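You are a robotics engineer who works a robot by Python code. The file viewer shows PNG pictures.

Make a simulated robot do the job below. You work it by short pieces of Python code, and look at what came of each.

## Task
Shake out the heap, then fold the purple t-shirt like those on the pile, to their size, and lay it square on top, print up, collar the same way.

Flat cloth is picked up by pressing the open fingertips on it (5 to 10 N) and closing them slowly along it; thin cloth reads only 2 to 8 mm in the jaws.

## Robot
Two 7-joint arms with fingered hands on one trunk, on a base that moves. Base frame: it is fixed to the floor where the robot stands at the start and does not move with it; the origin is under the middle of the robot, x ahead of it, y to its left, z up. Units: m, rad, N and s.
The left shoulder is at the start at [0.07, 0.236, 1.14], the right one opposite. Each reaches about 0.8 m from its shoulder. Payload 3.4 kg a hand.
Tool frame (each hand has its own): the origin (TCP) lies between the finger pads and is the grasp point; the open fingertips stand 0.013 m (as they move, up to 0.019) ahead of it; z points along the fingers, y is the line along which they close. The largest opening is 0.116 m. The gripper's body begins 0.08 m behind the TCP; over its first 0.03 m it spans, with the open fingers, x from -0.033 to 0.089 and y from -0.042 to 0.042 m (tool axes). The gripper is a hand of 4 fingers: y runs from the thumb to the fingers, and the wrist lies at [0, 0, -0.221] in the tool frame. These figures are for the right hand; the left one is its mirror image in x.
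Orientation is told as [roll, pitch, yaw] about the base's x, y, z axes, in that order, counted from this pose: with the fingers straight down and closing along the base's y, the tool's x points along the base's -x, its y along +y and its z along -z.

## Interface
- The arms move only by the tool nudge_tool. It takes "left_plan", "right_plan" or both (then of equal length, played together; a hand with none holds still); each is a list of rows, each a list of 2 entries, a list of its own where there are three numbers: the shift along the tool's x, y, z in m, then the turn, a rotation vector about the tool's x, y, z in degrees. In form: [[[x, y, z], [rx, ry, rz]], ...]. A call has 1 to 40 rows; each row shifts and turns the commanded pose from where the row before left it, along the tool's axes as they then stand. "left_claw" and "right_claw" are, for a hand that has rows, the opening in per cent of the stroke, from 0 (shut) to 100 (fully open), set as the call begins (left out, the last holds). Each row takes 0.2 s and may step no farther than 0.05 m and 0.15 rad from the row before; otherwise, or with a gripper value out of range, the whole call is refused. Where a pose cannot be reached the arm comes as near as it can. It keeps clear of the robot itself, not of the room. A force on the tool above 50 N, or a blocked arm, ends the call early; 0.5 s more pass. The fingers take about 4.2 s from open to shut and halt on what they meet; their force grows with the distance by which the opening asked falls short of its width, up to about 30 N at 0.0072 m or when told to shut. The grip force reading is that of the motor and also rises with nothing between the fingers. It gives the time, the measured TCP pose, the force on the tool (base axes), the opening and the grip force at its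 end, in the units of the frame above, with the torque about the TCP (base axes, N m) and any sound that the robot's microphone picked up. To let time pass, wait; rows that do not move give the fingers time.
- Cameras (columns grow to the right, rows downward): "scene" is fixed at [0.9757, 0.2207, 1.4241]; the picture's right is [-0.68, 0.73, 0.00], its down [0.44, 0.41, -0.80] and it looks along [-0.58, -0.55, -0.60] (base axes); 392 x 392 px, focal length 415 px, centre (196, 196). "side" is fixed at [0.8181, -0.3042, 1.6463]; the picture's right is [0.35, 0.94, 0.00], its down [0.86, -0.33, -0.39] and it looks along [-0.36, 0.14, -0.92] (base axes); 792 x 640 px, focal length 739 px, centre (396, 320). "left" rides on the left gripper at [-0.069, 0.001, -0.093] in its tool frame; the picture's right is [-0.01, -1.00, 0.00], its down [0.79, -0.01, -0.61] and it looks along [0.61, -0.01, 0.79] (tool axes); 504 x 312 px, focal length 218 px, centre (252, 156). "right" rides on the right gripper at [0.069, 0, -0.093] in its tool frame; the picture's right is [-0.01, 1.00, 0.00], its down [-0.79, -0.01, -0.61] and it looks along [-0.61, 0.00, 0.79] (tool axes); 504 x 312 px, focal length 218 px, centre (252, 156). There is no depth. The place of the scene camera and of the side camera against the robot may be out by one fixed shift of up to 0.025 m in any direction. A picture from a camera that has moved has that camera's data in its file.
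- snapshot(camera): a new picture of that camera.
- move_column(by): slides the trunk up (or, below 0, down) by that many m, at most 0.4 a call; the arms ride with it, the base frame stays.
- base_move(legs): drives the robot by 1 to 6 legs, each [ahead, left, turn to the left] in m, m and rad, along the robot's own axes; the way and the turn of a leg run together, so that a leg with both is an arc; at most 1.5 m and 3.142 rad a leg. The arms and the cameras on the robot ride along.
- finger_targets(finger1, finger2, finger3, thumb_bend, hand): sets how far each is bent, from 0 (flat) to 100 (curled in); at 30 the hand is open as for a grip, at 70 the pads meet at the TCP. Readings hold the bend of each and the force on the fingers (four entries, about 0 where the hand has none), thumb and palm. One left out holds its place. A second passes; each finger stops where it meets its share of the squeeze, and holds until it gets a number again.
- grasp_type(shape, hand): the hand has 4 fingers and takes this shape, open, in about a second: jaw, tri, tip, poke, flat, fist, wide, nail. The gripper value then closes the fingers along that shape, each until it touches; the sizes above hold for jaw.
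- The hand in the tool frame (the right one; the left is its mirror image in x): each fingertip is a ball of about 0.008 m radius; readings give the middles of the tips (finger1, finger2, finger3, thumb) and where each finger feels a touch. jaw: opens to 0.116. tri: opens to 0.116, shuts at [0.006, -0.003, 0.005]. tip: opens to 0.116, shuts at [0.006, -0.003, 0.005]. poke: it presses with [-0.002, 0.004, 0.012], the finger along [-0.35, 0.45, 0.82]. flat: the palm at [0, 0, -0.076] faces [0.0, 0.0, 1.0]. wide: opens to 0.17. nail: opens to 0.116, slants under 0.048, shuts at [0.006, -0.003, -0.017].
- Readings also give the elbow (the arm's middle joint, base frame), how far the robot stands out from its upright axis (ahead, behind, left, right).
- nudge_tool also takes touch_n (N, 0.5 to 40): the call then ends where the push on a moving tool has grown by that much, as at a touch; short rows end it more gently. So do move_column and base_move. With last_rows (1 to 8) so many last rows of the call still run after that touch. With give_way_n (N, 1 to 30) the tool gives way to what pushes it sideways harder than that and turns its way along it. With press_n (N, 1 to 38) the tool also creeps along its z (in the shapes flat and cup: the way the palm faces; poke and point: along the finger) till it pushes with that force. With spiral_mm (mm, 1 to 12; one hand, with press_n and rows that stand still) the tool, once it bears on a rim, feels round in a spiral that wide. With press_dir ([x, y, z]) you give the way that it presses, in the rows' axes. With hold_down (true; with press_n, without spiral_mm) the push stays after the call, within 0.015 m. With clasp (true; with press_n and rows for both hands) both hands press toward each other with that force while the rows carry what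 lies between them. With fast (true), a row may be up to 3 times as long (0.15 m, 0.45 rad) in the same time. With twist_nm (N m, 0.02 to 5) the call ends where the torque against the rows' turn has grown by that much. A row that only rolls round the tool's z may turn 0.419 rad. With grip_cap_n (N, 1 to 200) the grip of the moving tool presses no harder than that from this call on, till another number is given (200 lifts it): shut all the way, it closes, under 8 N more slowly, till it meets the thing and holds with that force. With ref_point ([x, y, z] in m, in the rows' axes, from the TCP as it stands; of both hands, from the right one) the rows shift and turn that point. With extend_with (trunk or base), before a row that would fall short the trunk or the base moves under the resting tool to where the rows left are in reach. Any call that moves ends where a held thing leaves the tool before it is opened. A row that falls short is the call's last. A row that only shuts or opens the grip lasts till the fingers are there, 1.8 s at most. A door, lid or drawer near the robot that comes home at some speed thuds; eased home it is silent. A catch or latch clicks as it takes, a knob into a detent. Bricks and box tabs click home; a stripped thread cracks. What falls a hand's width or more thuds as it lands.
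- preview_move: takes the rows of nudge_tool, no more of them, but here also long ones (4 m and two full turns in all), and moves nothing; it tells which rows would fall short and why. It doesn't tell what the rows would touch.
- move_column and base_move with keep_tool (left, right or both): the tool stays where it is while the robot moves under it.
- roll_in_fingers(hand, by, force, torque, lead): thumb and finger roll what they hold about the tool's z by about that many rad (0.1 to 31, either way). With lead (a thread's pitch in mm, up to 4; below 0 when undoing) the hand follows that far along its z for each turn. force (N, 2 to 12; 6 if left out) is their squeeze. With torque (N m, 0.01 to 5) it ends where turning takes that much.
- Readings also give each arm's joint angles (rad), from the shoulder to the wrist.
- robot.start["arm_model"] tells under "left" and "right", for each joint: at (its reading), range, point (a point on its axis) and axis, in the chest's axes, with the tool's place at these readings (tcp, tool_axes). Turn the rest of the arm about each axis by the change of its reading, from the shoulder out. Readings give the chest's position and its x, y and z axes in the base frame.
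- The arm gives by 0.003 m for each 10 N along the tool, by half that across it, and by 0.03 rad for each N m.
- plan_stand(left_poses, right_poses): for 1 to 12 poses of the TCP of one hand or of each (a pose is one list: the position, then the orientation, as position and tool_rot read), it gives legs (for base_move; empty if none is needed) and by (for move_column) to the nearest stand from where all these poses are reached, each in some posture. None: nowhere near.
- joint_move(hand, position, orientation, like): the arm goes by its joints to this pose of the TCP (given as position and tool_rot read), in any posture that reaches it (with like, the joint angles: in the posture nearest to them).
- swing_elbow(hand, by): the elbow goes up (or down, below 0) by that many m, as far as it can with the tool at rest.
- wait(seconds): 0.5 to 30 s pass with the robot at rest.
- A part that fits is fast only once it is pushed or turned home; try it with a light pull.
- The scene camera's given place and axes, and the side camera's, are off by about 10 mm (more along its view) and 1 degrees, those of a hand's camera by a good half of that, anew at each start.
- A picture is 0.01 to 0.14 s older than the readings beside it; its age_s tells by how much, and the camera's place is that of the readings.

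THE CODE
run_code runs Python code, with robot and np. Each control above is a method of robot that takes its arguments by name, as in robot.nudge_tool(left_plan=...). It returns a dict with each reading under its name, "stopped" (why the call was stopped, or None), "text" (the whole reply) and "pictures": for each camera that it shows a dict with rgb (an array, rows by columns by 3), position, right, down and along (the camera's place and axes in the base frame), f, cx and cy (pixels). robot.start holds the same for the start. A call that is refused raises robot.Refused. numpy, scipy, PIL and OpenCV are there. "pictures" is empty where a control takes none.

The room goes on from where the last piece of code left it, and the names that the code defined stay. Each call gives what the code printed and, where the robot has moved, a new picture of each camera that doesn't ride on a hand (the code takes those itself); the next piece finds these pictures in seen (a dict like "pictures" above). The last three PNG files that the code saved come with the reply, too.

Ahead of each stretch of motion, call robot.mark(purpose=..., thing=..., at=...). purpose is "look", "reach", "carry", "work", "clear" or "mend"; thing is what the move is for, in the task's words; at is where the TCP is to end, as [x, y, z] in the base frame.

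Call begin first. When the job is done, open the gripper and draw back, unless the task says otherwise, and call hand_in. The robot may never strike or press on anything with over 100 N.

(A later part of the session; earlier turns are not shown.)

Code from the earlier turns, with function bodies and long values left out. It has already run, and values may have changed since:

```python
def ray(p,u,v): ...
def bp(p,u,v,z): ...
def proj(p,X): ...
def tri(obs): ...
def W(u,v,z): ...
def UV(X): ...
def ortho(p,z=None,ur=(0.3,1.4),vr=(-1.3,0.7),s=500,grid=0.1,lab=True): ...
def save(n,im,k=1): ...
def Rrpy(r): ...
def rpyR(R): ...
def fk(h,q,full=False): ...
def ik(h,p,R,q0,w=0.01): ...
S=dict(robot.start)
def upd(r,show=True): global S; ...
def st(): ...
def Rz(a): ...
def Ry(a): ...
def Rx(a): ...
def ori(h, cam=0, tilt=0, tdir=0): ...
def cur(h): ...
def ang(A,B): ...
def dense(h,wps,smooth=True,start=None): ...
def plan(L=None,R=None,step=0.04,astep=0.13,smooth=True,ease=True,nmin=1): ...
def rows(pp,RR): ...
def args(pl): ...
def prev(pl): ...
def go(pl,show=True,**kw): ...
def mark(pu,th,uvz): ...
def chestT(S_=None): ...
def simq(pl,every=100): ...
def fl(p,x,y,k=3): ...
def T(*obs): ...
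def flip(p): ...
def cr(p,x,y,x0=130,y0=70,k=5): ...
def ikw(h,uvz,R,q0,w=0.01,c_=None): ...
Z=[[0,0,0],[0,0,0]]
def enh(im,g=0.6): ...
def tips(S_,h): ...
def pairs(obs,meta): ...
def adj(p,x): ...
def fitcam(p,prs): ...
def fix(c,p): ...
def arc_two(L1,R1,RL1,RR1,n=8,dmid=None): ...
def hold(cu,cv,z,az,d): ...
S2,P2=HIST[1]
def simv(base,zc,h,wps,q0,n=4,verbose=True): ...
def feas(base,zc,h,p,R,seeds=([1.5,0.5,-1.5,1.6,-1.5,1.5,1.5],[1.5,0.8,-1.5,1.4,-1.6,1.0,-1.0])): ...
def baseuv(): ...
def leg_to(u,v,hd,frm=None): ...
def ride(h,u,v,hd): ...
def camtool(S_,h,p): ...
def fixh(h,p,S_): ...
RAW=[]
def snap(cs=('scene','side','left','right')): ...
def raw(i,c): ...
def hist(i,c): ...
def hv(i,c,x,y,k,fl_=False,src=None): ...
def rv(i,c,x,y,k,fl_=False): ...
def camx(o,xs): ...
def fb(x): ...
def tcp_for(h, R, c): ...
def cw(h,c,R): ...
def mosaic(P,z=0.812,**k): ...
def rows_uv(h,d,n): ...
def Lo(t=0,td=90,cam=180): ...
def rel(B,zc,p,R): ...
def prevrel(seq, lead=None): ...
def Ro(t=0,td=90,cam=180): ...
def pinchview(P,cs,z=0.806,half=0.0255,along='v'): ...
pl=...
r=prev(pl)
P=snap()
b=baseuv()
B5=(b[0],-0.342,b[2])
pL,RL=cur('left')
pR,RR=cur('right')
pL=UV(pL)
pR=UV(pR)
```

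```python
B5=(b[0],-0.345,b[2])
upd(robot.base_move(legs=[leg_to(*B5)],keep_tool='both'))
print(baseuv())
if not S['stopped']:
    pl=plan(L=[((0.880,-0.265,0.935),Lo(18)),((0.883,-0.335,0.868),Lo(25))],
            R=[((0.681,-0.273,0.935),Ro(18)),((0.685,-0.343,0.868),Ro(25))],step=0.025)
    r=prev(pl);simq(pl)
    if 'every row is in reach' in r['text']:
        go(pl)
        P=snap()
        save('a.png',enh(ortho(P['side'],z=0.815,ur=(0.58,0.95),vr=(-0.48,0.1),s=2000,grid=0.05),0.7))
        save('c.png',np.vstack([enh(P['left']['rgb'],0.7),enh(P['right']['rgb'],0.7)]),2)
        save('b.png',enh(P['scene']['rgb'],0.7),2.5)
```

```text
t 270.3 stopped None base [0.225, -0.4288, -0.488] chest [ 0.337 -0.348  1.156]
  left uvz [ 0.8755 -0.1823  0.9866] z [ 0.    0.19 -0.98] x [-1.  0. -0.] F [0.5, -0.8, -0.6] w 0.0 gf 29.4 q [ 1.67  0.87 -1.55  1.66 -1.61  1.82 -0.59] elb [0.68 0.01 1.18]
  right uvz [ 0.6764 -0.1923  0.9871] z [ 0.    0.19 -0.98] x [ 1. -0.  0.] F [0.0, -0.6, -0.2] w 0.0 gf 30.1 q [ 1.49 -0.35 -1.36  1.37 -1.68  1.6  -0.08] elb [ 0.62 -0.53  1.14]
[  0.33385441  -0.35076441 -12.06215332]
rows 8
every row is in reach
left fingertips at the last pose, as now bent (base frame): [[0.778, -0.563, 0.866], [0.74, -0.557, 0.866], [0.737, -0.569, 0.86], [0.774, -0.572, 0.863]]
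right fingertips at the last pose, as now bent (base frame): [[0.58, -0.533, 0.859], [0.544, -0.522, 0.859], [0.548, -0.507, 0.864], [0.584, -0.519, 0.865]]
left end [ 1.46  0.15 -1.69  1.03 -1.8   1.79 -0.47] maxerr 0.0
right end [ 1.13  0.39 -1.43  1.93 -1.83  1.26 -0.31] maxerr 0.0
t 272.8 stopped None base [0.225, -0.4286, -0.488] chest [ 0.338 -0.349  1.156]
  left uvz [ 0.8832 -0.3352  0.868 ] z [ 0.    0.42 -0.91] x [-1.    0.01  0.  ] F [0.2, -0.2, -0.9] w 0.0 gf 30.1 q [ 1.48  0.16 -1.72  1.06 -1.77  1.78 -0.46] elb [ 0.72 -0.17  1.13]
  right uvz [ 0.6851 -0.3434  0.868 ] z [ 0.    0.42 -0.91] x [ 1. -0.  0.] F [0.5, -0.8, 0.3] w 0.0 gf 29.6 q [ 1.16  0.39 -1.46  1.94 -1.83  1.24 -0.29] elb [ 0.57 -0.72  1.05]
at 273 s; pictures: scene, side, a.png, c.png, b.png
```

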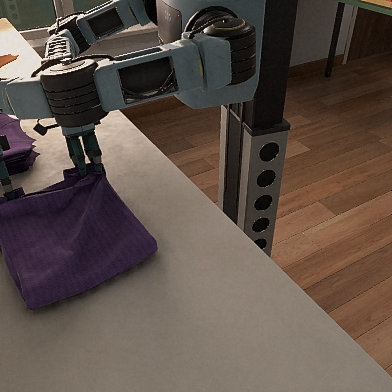

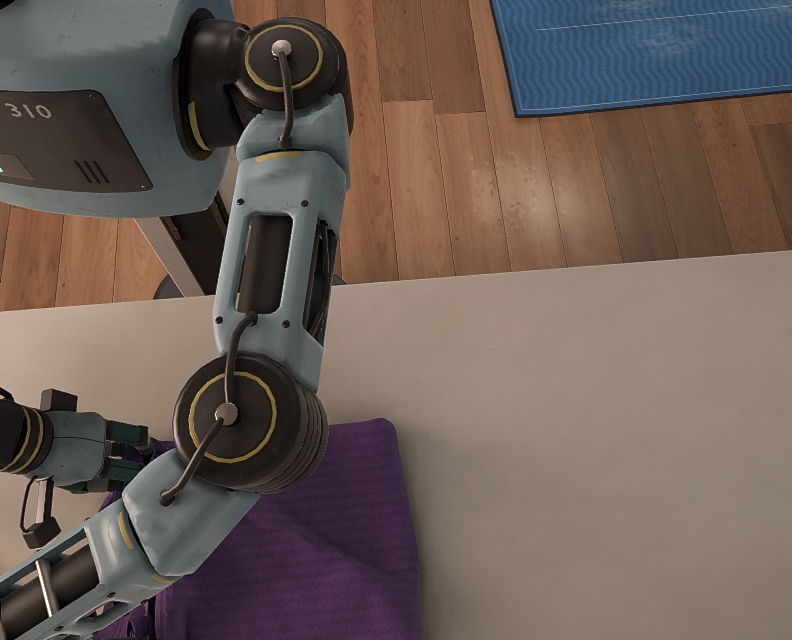

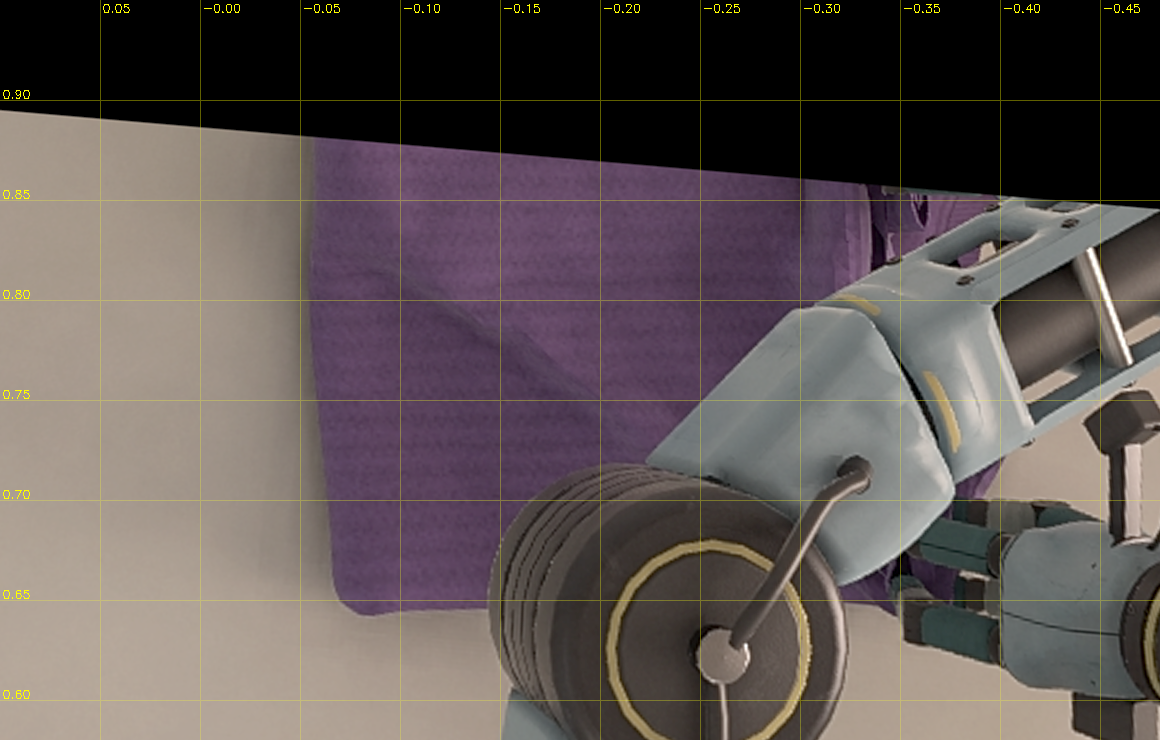

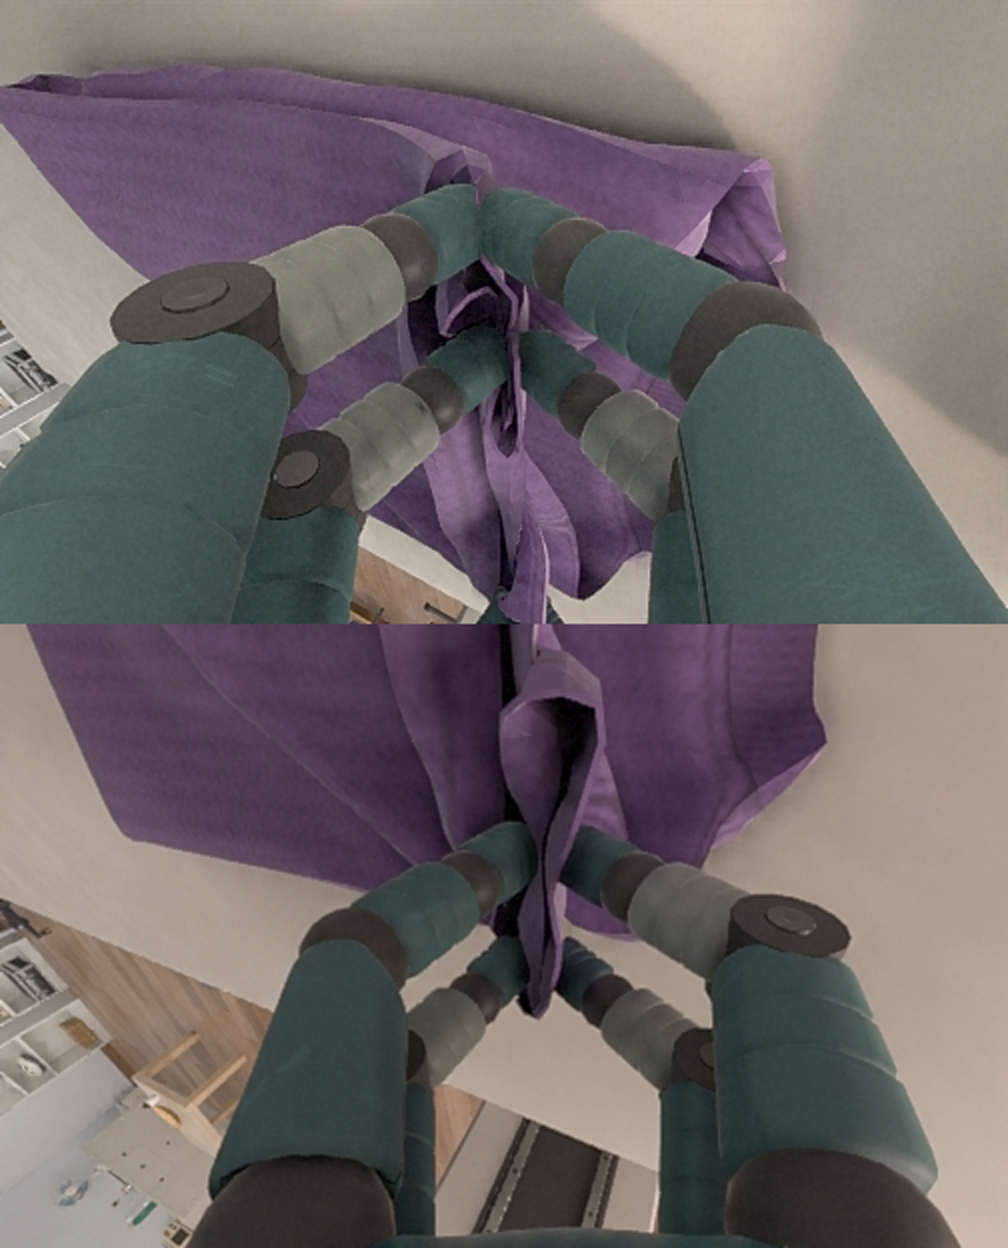

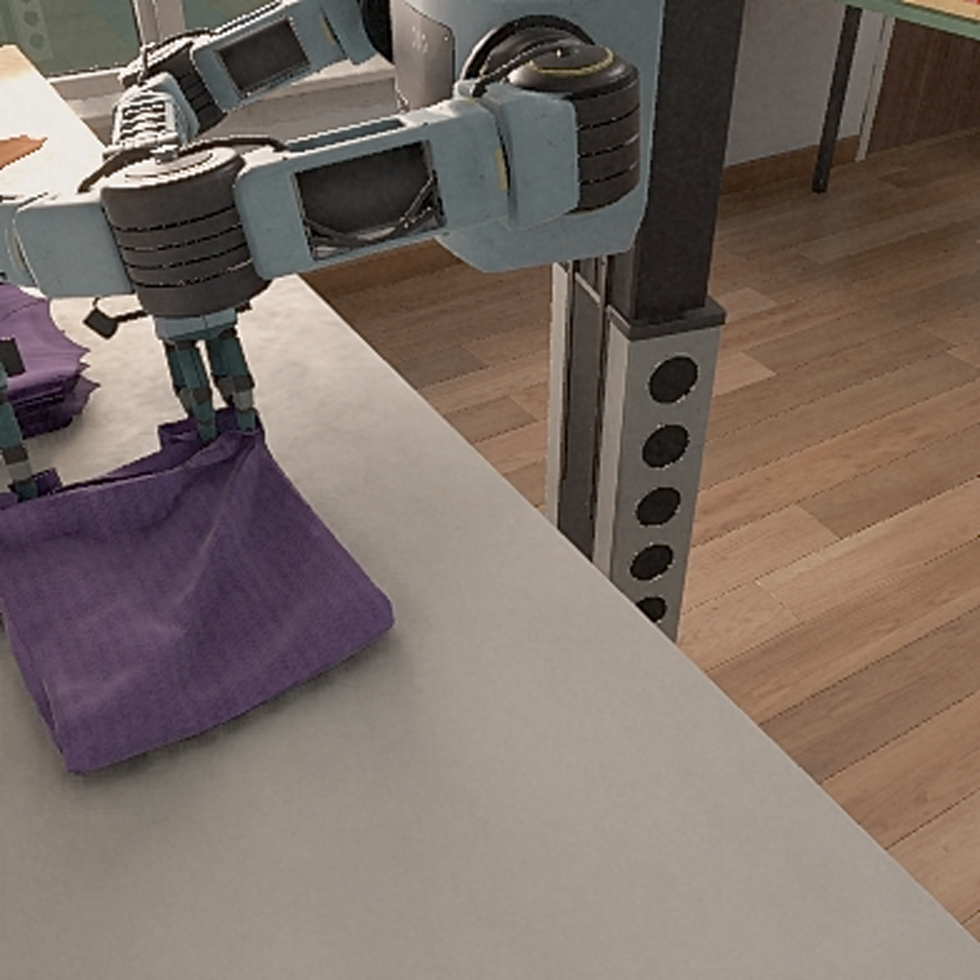

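```python
P=snap()
a=enh(ortho(P['left'],z=0.808,ur=(0.72,0.98),vr=(-0.48,-0.1),s=2400,grid=0.02),0.7)
b=enh(ortho(P['right'],z=0.808,ur=(0.58,0.78),vr=(-0.48,-0.1),s=2400,grid=0.02),0.7)
save('a.png',np.vstack([a[:,:910],b[:,:910]]))
P2=hist(len(RAW)-3,'left')
print(np.round(UV(P2['position']),3))
save('b.png',enh(ortho(P2,z=0.808,ur=(0.6,0.98),vr=(-0.48,0.05),s=2000,grid=0.02),0.7))
```

```text
Traceback (most recent call last):
  File "code110", line 5, in <module>
    P2=hist(len(RAW)-3,'left')
  File "code65", line 3, in hist
    S_,r=HIST[i];return fixh(c,r[c],S_)
         ~~~~^^^
IndexError: list index out of range
at 273 s; pictures: a.png
```

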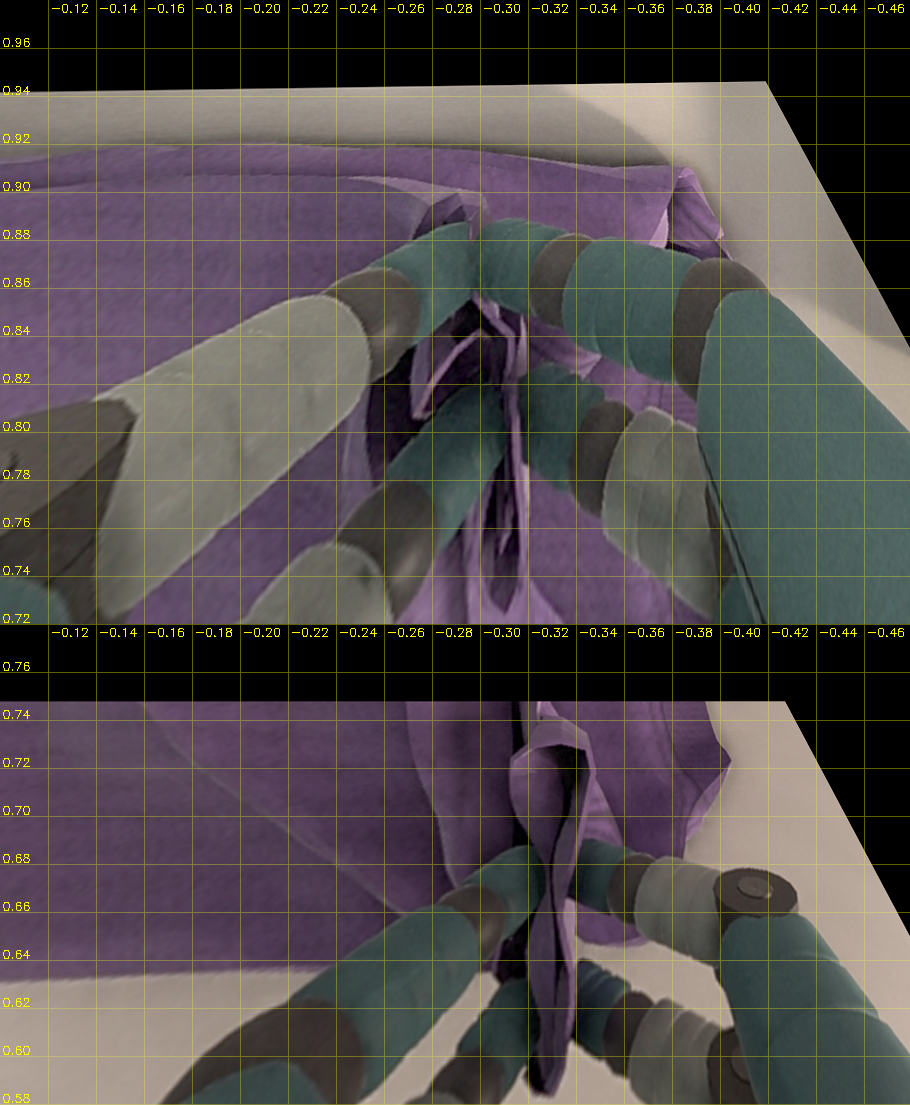

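```python
mark('work','purple t-shirt',(0.88,-0.381,0.828))
pl=plan(L=[((0.881,-0.366,0.846),Lo(20)),((0.880,-0.381,0.829),Lo(12))],
        R=[((0.686,-0.356,0.846),Ro(20)),((0.686,-0.364,0.829),Ro(12))],step=0.016)
r=prev(pl);simq(pl)
if 'every row is in reach' in r['text']:
    go(pl)
    P=snap()
    save('a.png',enh(ortho(P['side'],z=0.815,ur=(0.58,0.95),vr=(-0.48,0.1),s=2000,grid=0.05),0.7))
    save('c.png',np.vstack([enh(P['left']['rgb'],0.7),enh(P['right']['rgb'],0.7)]),2)
    save('b.png',enh(P['scene']['rgb'][120:340,0:220],0.7),4)
```

```text
rows 4
every row is in reach
left fingertips at the last pose, as now bent (base frame): [[0.762, -0.607, 0.826], [0.725, -0.601, 0.826], [0.721, -0.614, 0.824], [0.759, -0.616, 0.825]]
right fingertips at the last pose, as now bent (base frame): [[0.575, -0.555, 0.823], [0.538, -0.543, 0.823], [0.543, -0.528, 0.824], [0.579, -0.539, 0.825]]
left end [ 1.38  0.16 -1.63  1.03 -1.78  1.58 -0.46] maxerr 0.0
right end [ 1.2   0.3  -1.57  1.84 -1.89  1.36 -0.24] maxerr 0.0
t 274.3 stopped None base [0.225, -0.4286, -0.488] chest [ 0.337 -0.349  1.156]
  left uvz [ 0.8801 -0.3814  0.8297] z [ 0.    0.21 -0.98] x [-1.   -0.01 -0.  ] F [0.5, 0.2, 0.3] w 0.0 gf 30.0 q [ 1.4   0.17 -1.66  1.05 -1.76  1.57 -0.44] elb [ 0.72 -0.17  1.11]
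  right uvz [ 0.6859 -0.3637  0.8298] z [-0.    0.21 -0.98] x [ 1. -0. -0.] F [0.4, 0.7, 2.2] w 0.0 gf 29.7 q [ 1.2   0.3  -1.56  1.85 -1.89  1.36 -0.24] elb [ 0.59 -0.7   1.06]
at 274 s; pictures: scene, side, a.png, c.png, b.png
```

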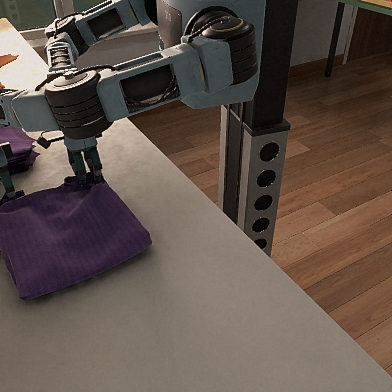

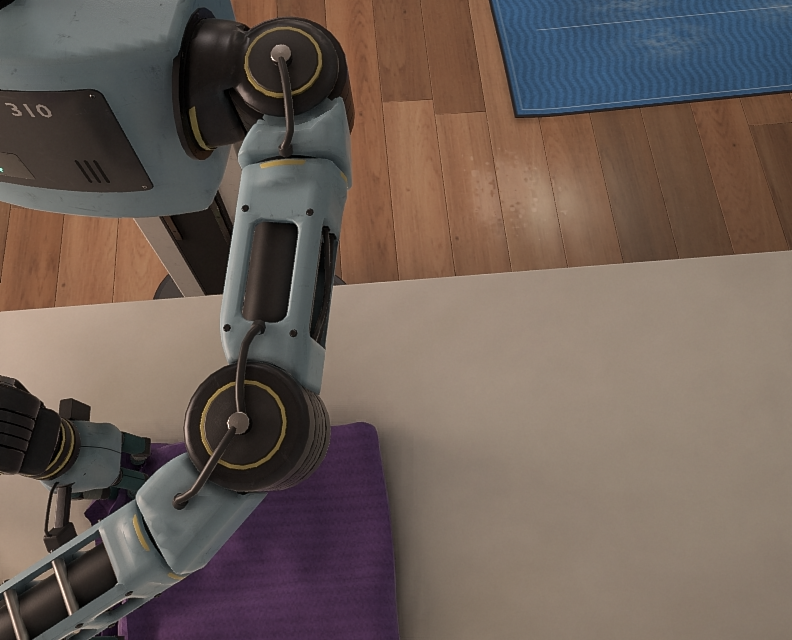

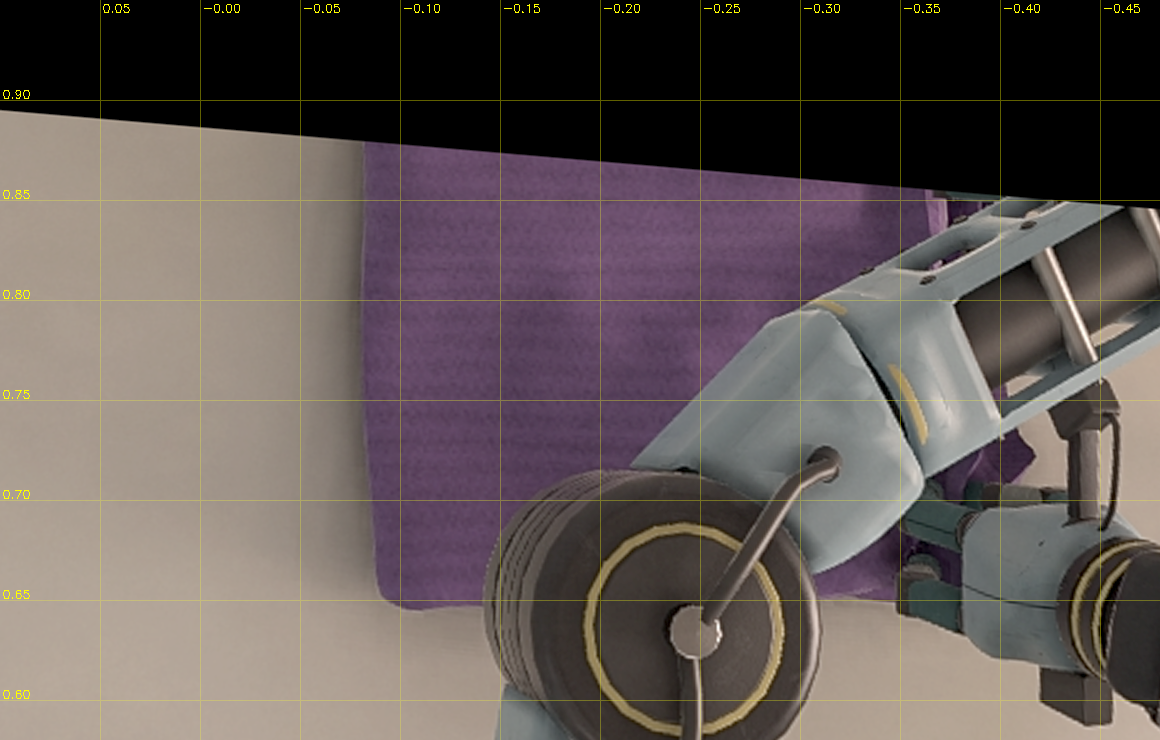

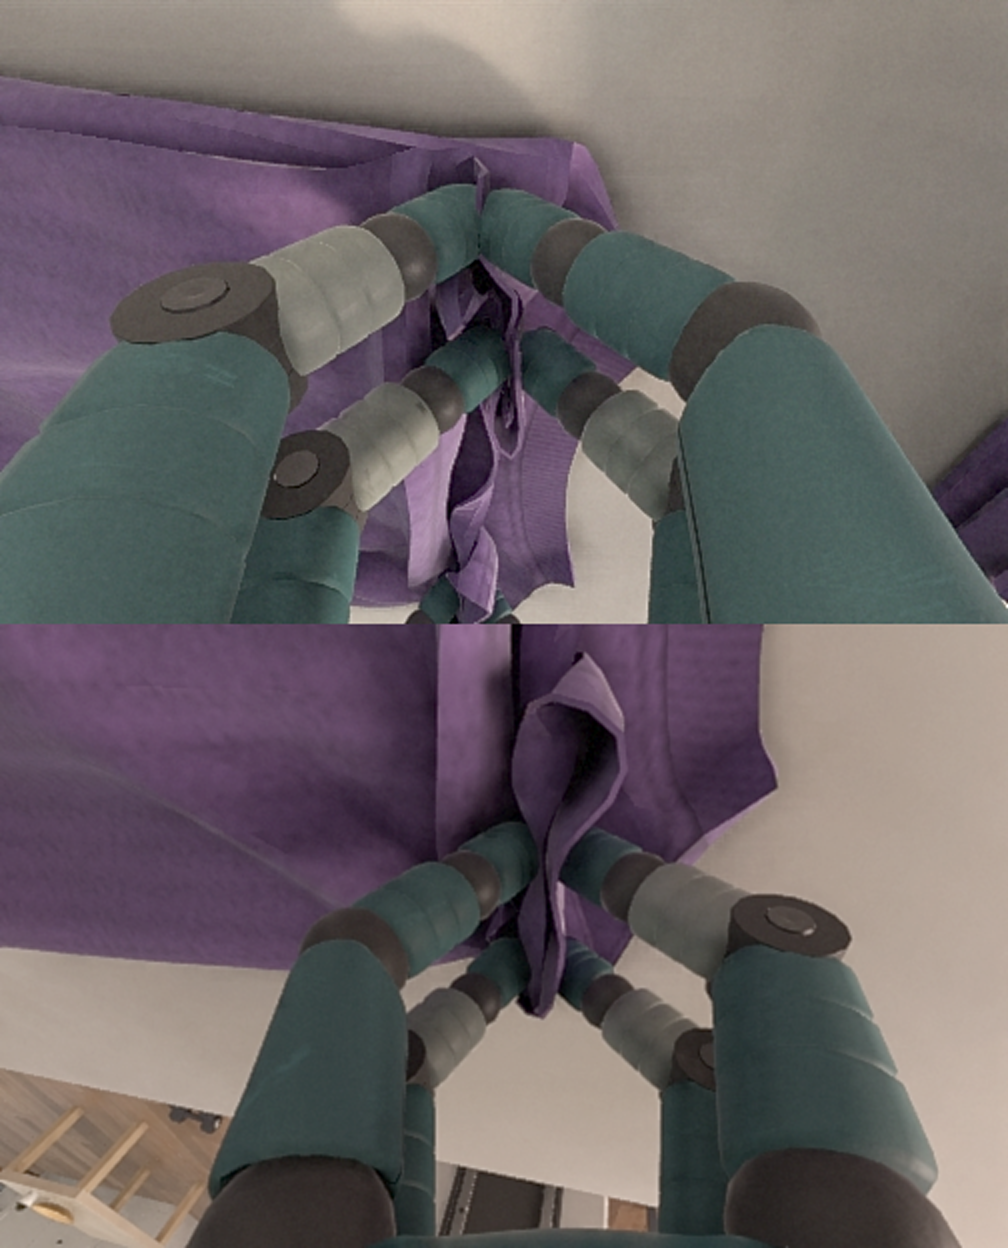

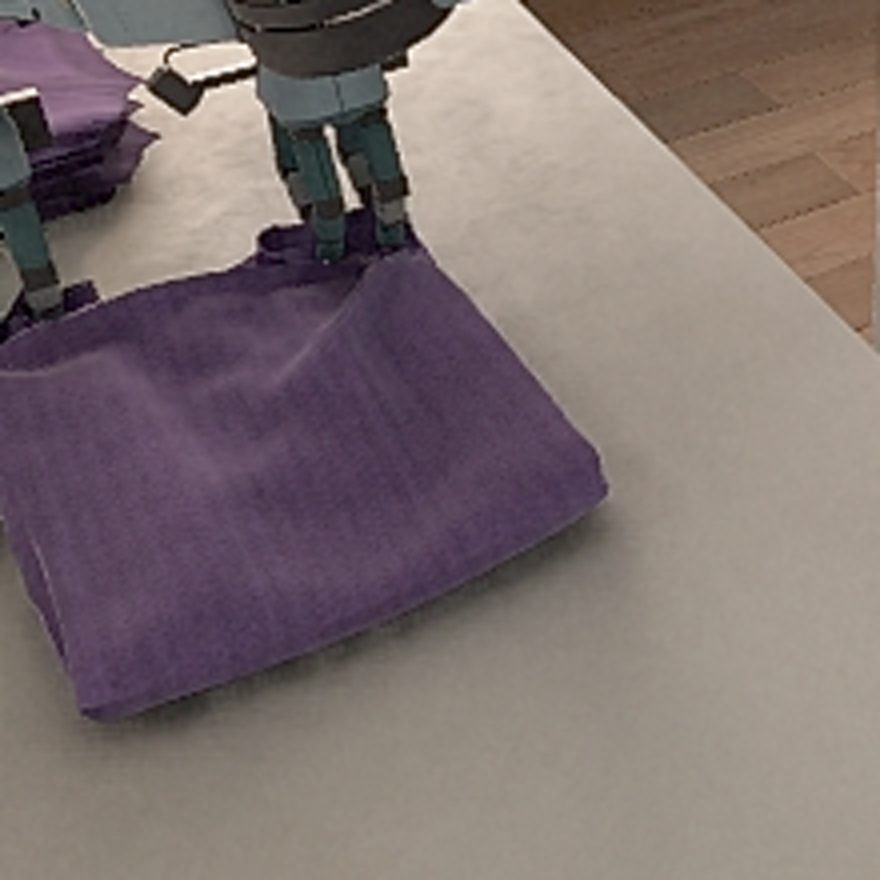

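```python
P=snap()
a=enh(ortho(P['left'],z=0.81,ur=(0.66,0.96),vr=(-0.48,-0.2),s=2600,grid=0.02),0.7)
b=enh(ortho(P['right'],z=0.81,ur=(0.58,0.78),vr=(-0.48,-0.2),s=2600,grid=0.02),0.7)
save('a.png',np.vstack([a[:,:725],b[:,:725]]))
save('b.png',enh(ortho(P['scene'],z=0.812,ur=(0.58,0.98),vr=(-0.48,0.0),s=2000,grid=0.02),0.7))
T((P['right'],388.5,82),(P['side'],84,513))
T((P['left'],287,293),(P['side'],84,513))
```

```text
[ 0.721 -0.419  0.812] [array([-0.2, -0.1]), array([-0.1, -0. ])]
[ 0.723 -0.415  0.825] [array([-1.2, -0.9]), array([-1.2, -0.1])]
at 274 s; pictures: a.png, b.png
```

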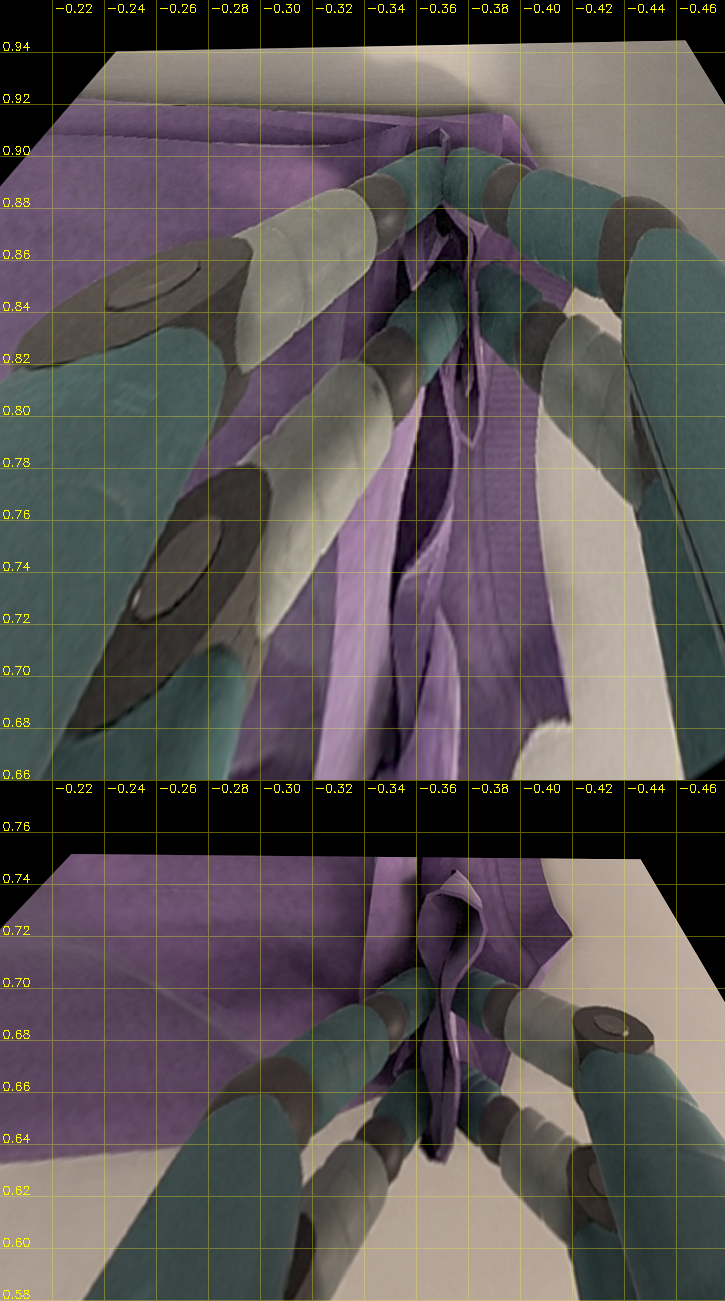

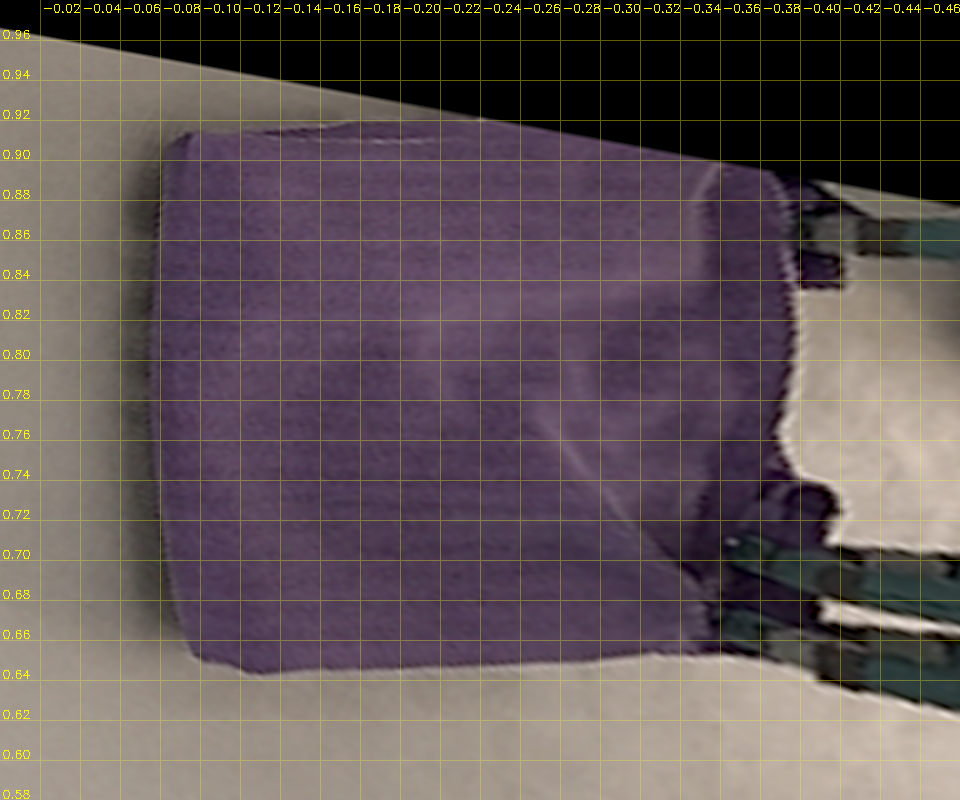

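```python
mark('clear','purple t-shirt',(0.88,-0.39,0.875))
upd(robot.nudge_tool(left_plan=[Z]*5,right_plan=[Z]*5,left_claw=15,right_claw=15))
pl=plan(L=[((0.880,-0.397,0.838),Lo(10)),((0.880,-0.402,0.856),Lo(7)),((0.880,-0.392,0.878),Lo(5))],
        R=[((0.686,-0.381,0.838),Ro(10)),((0.686,-0.387,0.856),Ro(7)),((0.686,-0.377,0.878),Ro(5))],step=0.014)
r=prev(pl);simq(pl)
if 'every row is in reach' in r['text']:
    go(pl)
    P=snap()
    a=enh(ortho(P['left'],z=0.812,ur=(0.66,0.96),vr=(-0.48,-0.2),s=2600,grid=0.02),0.7)
    b=enh(ortho(P['right'],z=0.812,ur=(0.58,0.78),vr=(-0.48,-0.2),s=2600,grid=0.02),0.7)
    save('a.png',np.vstack([a[:,:725],b[:,:725]]))
    save('c.png',np.vstack([enh(P['left']['rgb'],0.7),enh(P['right']['rgb'],0.7)]),2)
    save('b.png',enh(P['scene']['rgb'][120:340,0:220],0.7),4)
```

```text
t 276.6 stopped None base [0.225, -0.4287, -0.488] chest [ 0.338 -0.349  1.156]
  left uvz [ 0.8802 -0.3817  0.8295] z [ 0.    0.21 -0.98] x [-1.   -0.01 -0.  ] F [0.6, -0.7, 0.1] w 0.0112 gf 1.2 q [ 1.4   0.17 -1.66  1.06 -1.76  1.57 -0.44] elb [ 0.72 -0.17  1.11]
  right uvz [ 0.6861 -0.3641  0.8293] z [ 0.    0.21 -0.98] x [ 1. -0.  0.] F [0.0, -0.2, 0.7] w 0.0118 gf 1.1 q [ 1.2   0.3  -1.56  1.85 -1.9   1.36 -0.24] elb [ 0.59 -0.7   1.06]
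rows 5
every row is in reach
left fingertips at the last pose, as now bent (base frame): [[0.76, -0.614, 0.875], [0.724, -0.602, 0.876], [0.718, -0.623, 0.873], [0.753, -0.634, 0.873]]
right fingertips at the last pose, as now bent (base frame): [[0.572, -0.565, 0.874], [0.535, -0.556, 0.873], [0.541, -0.533, 0.875], [0.578, -0.543, 0.875]]
left end [ 1.44  0.25 -1.55  1.17 -1.72  1.59 -0.44] maxerr 0.0
right end [ 1.34  0.26 -1.54  1.87 -1.78  1.52 -0.18] maxerr 0.0
t 278.6 stopped None base [0.225, -0.4287, -0.488] chest [ 0.338 -0.349  1.156]
  left uvz [ 0.8797 -0.3916  0.8777] z [ 0.    0.09 -1.  ] x [-1.  0.  0.] F [0.7, -1.0, -1.1] w 0.0161 gf 0.1 q [ 1.46  0.26 -1.57  1.19 -1.7   1.58 -0.43] elb [ 0.73 -0.15  1.12]
  right uvz [ 0.6852 -0.3767  0.8774] z [ 0.    0.09 -1.  ] x [ 1. -0.  0.] F [0.2, 0.1, -0.4] w 0.0155 gf 0.1 q [ 1.31  0.26 -1.52  1.88 -1.8   1.54 -0.18] elb [ 0.6  -0.69  1.09]
at 279 s; pictures: scene, side, a.png, c.png, b.png
```

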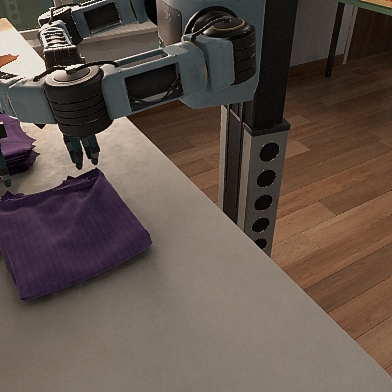

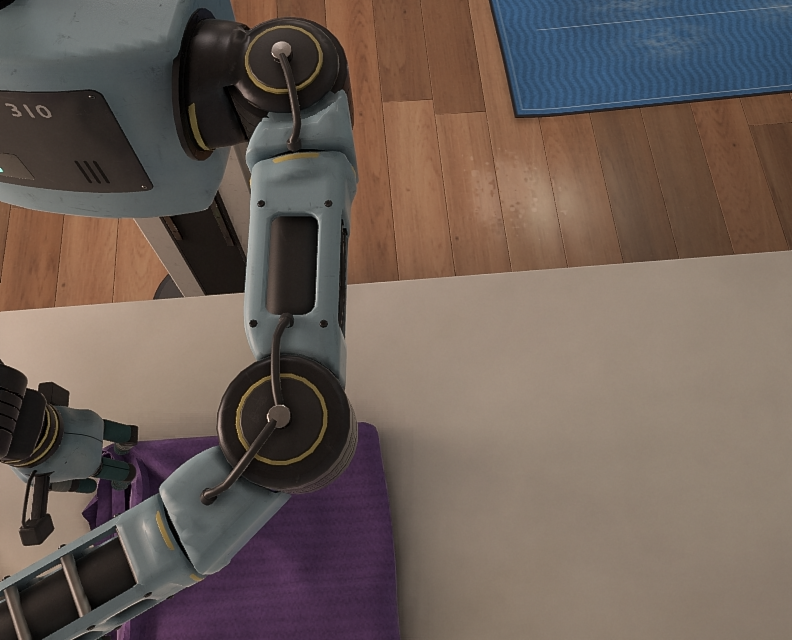

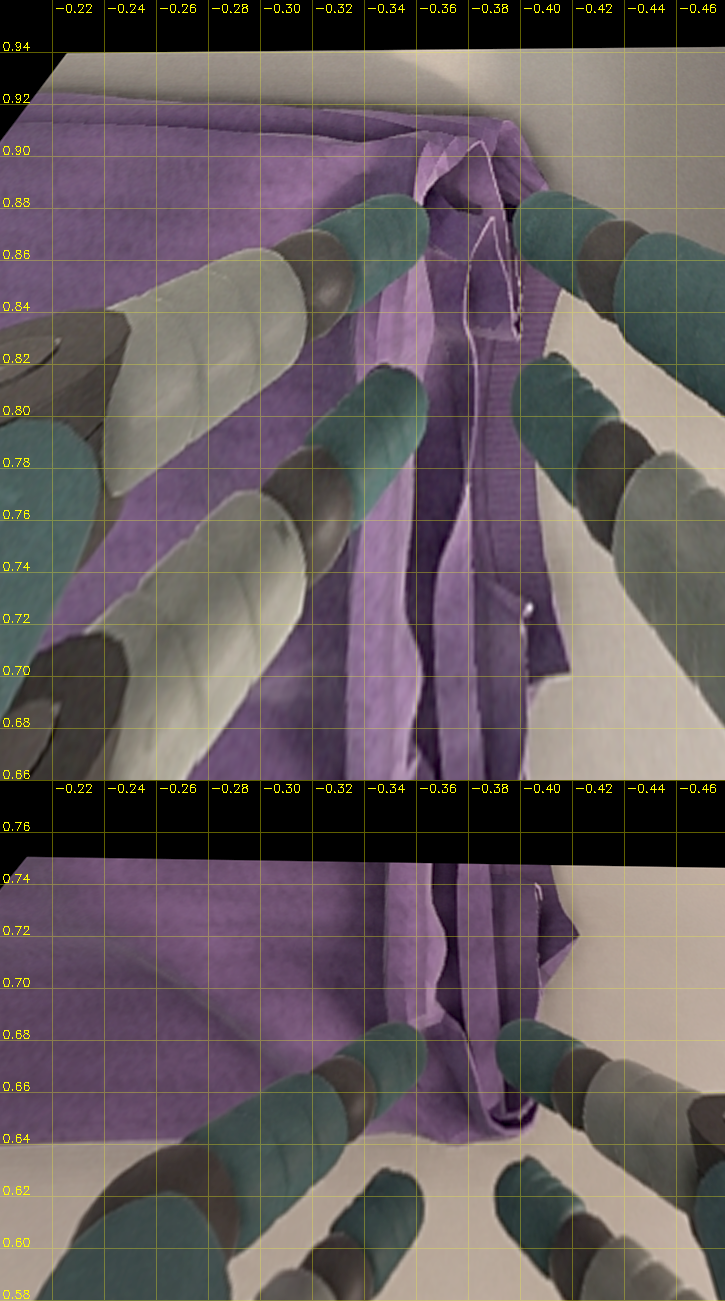

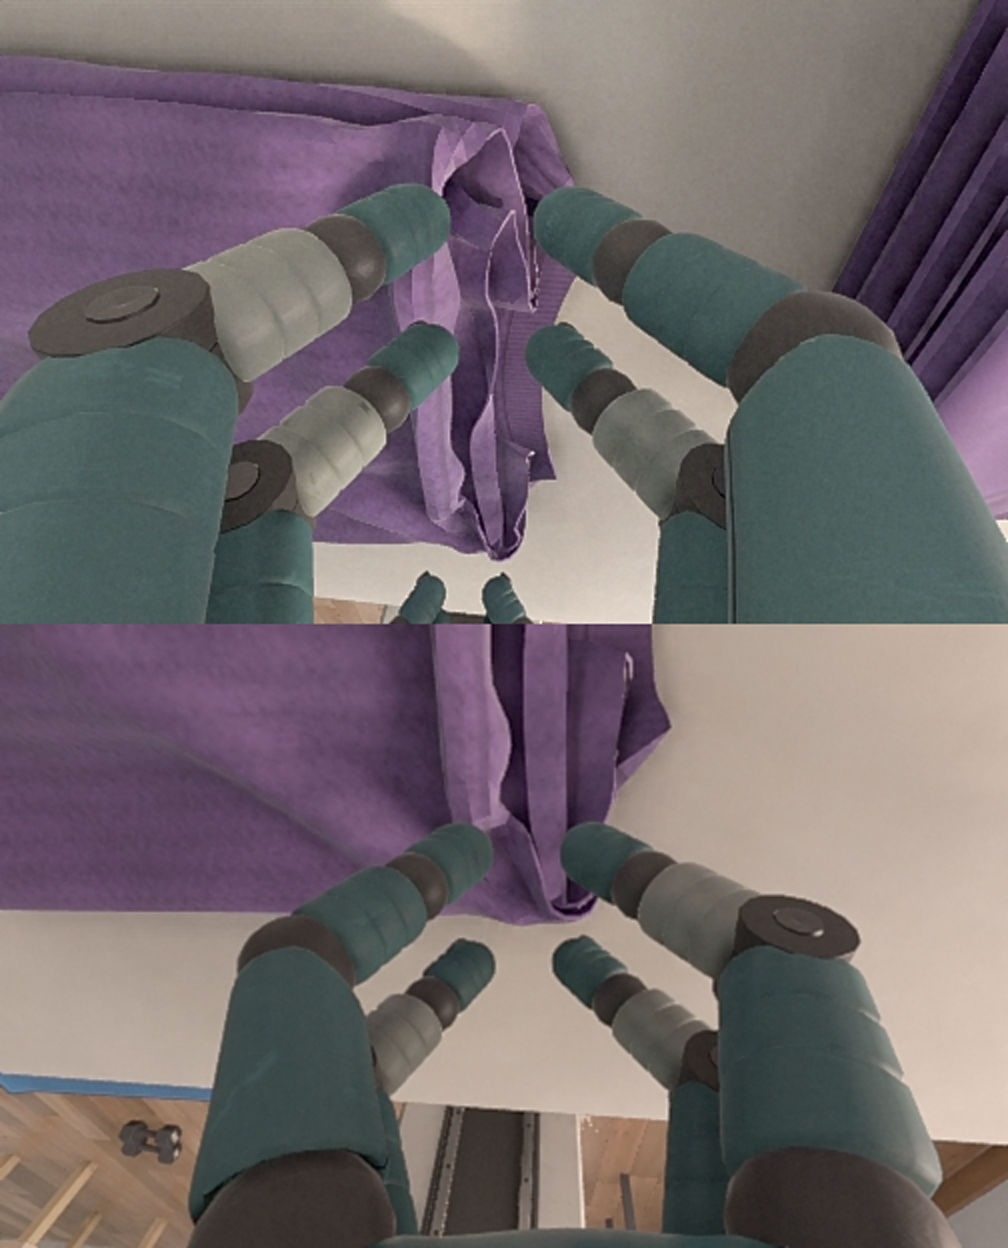

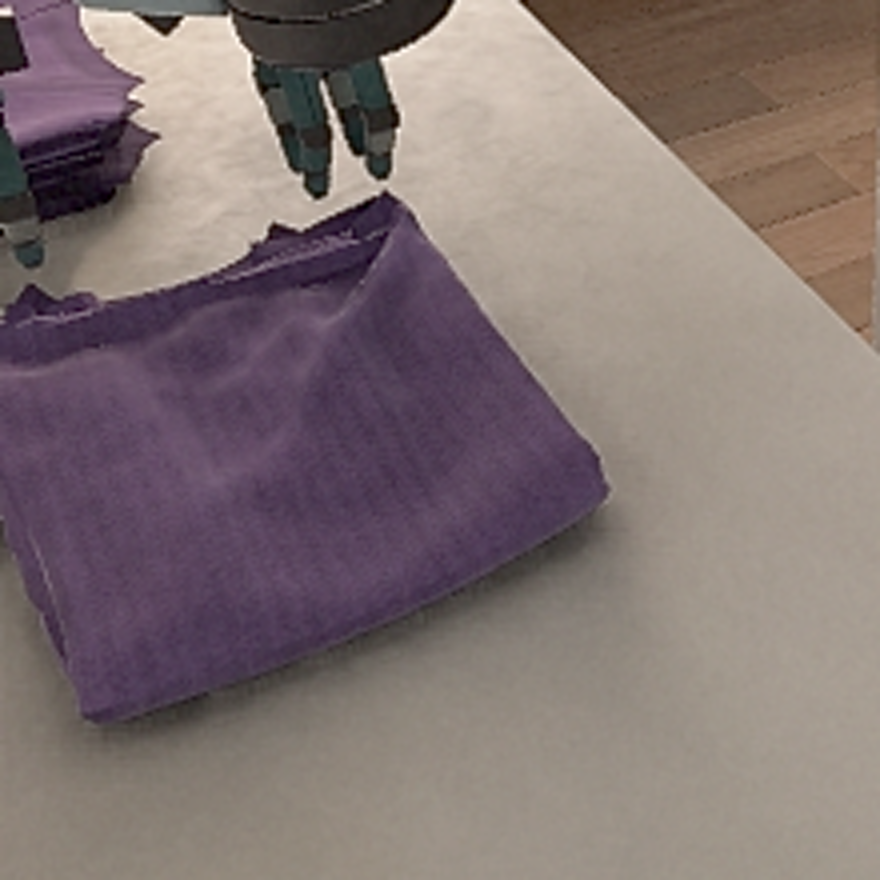

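```python
AZ=3.5
ea=np.array([np.cos(np.radians(AZ)),np.sin(np.radians(AZ)),0]);eb=np.array([-ea[1],ea[0],0])
PC=np.array([0.928,-0.6555,0])
def PP(s,t,z): return PC+ea*s+eb*t+[0,0,z]
def pair(c,az,t,d=0.203):
    # c: middle of the two pinches; az: direction the print faces (the fingers lean that way by t)
    e=np.array([-np.sin(np.radians(az)),np.cos(np.radians(az)),0]);c=np.array(c,float)
    return (c+e*d/2,ori('left',az-90,t,az)),(c-e*d/2,ori('right',az-90,t,az))
Bc=tuple(baseuv());B6=(0.335,-0.69,AZ)
for zc in (1.306,):
    seq=[pair((0.783,-0.385,0.97),-90,-5),pair((0.785,-0.37,1.10),-78,5),pair((0.80,-0.40,1.19),-50,20),pair((0.86,-0.46,1.21),-12,35)]
    qs={}
    for k,h in enumerate(('left','right')):
        qs[h],_=simv(Bc,zc,h,[s[k] for s in seq],S[h+'_joint angles'],n=6)
    seq2=[pair(PP(-0.06,0,1.21),AZ,35),pair(PP(0.165,0,1.20),AZ,45),pair(PP(0.02,0,1.03),AZ,45),pair(PP(-0.145,0,0.88),AZ,45)]
    for k,h in enumerate(('left','right')):
        simv(B6,zc,h,[s[k] for s in seq2],qs[h],n=6)
```

```text
l [ 0.88 -0.38  0.97] q [ 1.36  0.23 -1.62  1.07 -1.75  1.47 -0.49] err 0.000 reach 0.526 wrist(ch) [ 0.55  0.06 -0.12] elb z 1.25
   l [ 0.88 -0.35  1.1 ] q [ 1.49  0.53 -1.41  1.43 -1.64  1.6  -0.26] err 0.000 reach 0.474 wrist(ch) [0.53 0.13 0.01] elb z 1.29
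   l [ 0.88 -0.33  1.19] q [ 1.55  0.75 -1.26  1.74 -1.65  1.53  0.32] err 0.000 reach 0.416 wrist(ch) [0.47 0.18 0.09] elb z 1.31
   l [ 0.88 -0.36  1.21] q [ 1.62  0.65 -1.36  1.93 -2.03  1.59  1.22] err 0.000 reach 0.377 wrist(ch) [0.41 0.1  0.09] elb z 1.32
   r [ 0.68 -0.38  0.97] q [ 1.21  0.28 -1.6   1.83 -1.92  1.45 -0.22] err 0.000 reach 0.399 wrist(ch) [ 0.35  0.02 -0.12] elb z 1.21
   r [ 0.69 -0.39  1.1 ] q [ 1.49  0.16 -1.46  1.82 -1.65  1.77 -0.34] err 0.000 reach 0.399 wrist(ch) [0.34 0.05 0.01] elb z 1.29
   r [ 0.72 -0.47  1.19] q [ 1.76  0.29 -1.45  1.89 -1.62  1.9  -0.92] err 0.000 reach 0.385 wrist(ch) [0.34 0.02 0.09] elb z 1.36
   r [ 0.84 -0.56  1.21] q [ 1.77  0.65 -1.52  1.92 -1.95  1.49 -1.87] err 0.000 reach 0.379 wrist(ch) [ 0.41 -0.1   0.09] elb z 1.35
   l [ 0.86 -0.56  1.21] q [ 1.64  0.64 -1.38  1.93 -2.02  1.59  1.24] err 0.000 reach 0.376 wrist(ch) [0.41 0.1  0.09] elb z 1.33
   l [ 1.09 -0.54  1.2 ] q [ 1.63  0.17 -1.5   0.79 -2.08  1.05  0.74] err 0.000 reach 0.555 wrist(ch) [0.6  0.1  0.05] elb z 1.33
   l [ 0.94 -0.55  1.03] q [ 1.37  0.56 -1.69  1.67 -2.56  1.12  1.41] err 0.000 reach 0.430 wrist(ch) [ 0.46  0.1  -0.12] elb z 1.25
   l [ 0.78 -0.56  0.88] q [ 1.55  0.22 -2.52  1.92 -2.81  1.19  2.41] err 0.004 reach 0.378 wrist(ch) [ 0.3   0.09 -0.27] elb z 1.28
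   r [ 0.87 -0.76  1.21] q [ 1.77  0.68 -1.52  1.94 -1.94  1.49 -1.87] err 0.000 reach 0.374 wrist(ch) [ 0.41 -0.1   0.09] elb z 1.35
   r [ 1.1  -0.75  1.2 ] q [ 1.68  0.18 -1.61  0.81 -1.99  1.01 -2.38] err 0.000 reach 0.553 wrist(ch) [ 0.6  -0.1   0.05] elb z 1.34
   r [ 0.95 -0.76  1.03] q [ 1.46  0.56 -1.8   1.68 -2.52  1.08 -1.67] err 0.000 reach 0.429 wrist(ch) [ 0.46 -0.1  -0.12] elb z 1.27
   r [ 0.79 -0.77  0.88] q [ 1.55  0.23 -2.52  1.93 -2.81  1.19 -0.74] err 0.005 reach 0.377 wrist(ch) [ 0.3  -0.1  -0.27] elb z 1.28
at 279 s; pictures: none, as the robot has not moved
```

```python
mark('reach','purple t-shirt',(0.884,-0.395,0.82))
pl=plan(L=[((0.883,-0.375,0.862),Lo(5))],R=[((0.683,-0.365,0.862),Ro(5))],step=0.005)
r=prev(pl)
if 'every row is in reach' in r['text']:
    go(pl,left_claw=43,right_claw=40)
    P=snap()
    save('a.png',pinchview(P,(('left',(0.884,-0.395)),('right',(0.682,-0.385))),z=0.812,half=0.032))
    save('c.png',np.vstack([enh(P['left']['rgb'],0.7),enh(P['right']['rgb'],0.7)]),2)
```

```text
rows 5
every row is in reach
left fingertips at the last pose, as now bent (base frame): [[0.77, -0.592, 0.858], [0.733, -0.582, 0.858], [0.724, -0.613, 0.856], [0.76, -0.624, 0.855]]
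right fingertips at the last pose, as now bent (base frame): [[0.571, -0.559, 0.856], [0.535, -0.548, 0.856], [0.543, -0.517, 0.86], [0.58, -0.528, 0.859]]
t 280.6 stopped None base [0.225, -0.4287, -0.488] chest [ 0.338 -0.349  1.156]
  left uvz [ 0.8837 -0.375   0.8618] z [-0.    0.09 -1.  ] x [-1.  0.  0.] F [0.3, -0.8, -0.4] w 0.0493 gf 0.1 q [ 1.43  0.31 -1.59  1.21 -1.72  1.55 -0.45] elb [ 0.72 -0.13  1.12]
  right uvz [ 0.6833 -0.3649  0.8621] z [-0.    0.08 -1.  ] x [ 1. -0. -0.] F [0.3, -0.2, 0.3] w 0.0456 gf 0.1 q [ 1.29  0.21 -1.55  1.84 -1.83  1.52 -0.16] elb [ 0.6  -0.68  1.08]
at 281 s; pictures: scene, side, a.png, c.png
```

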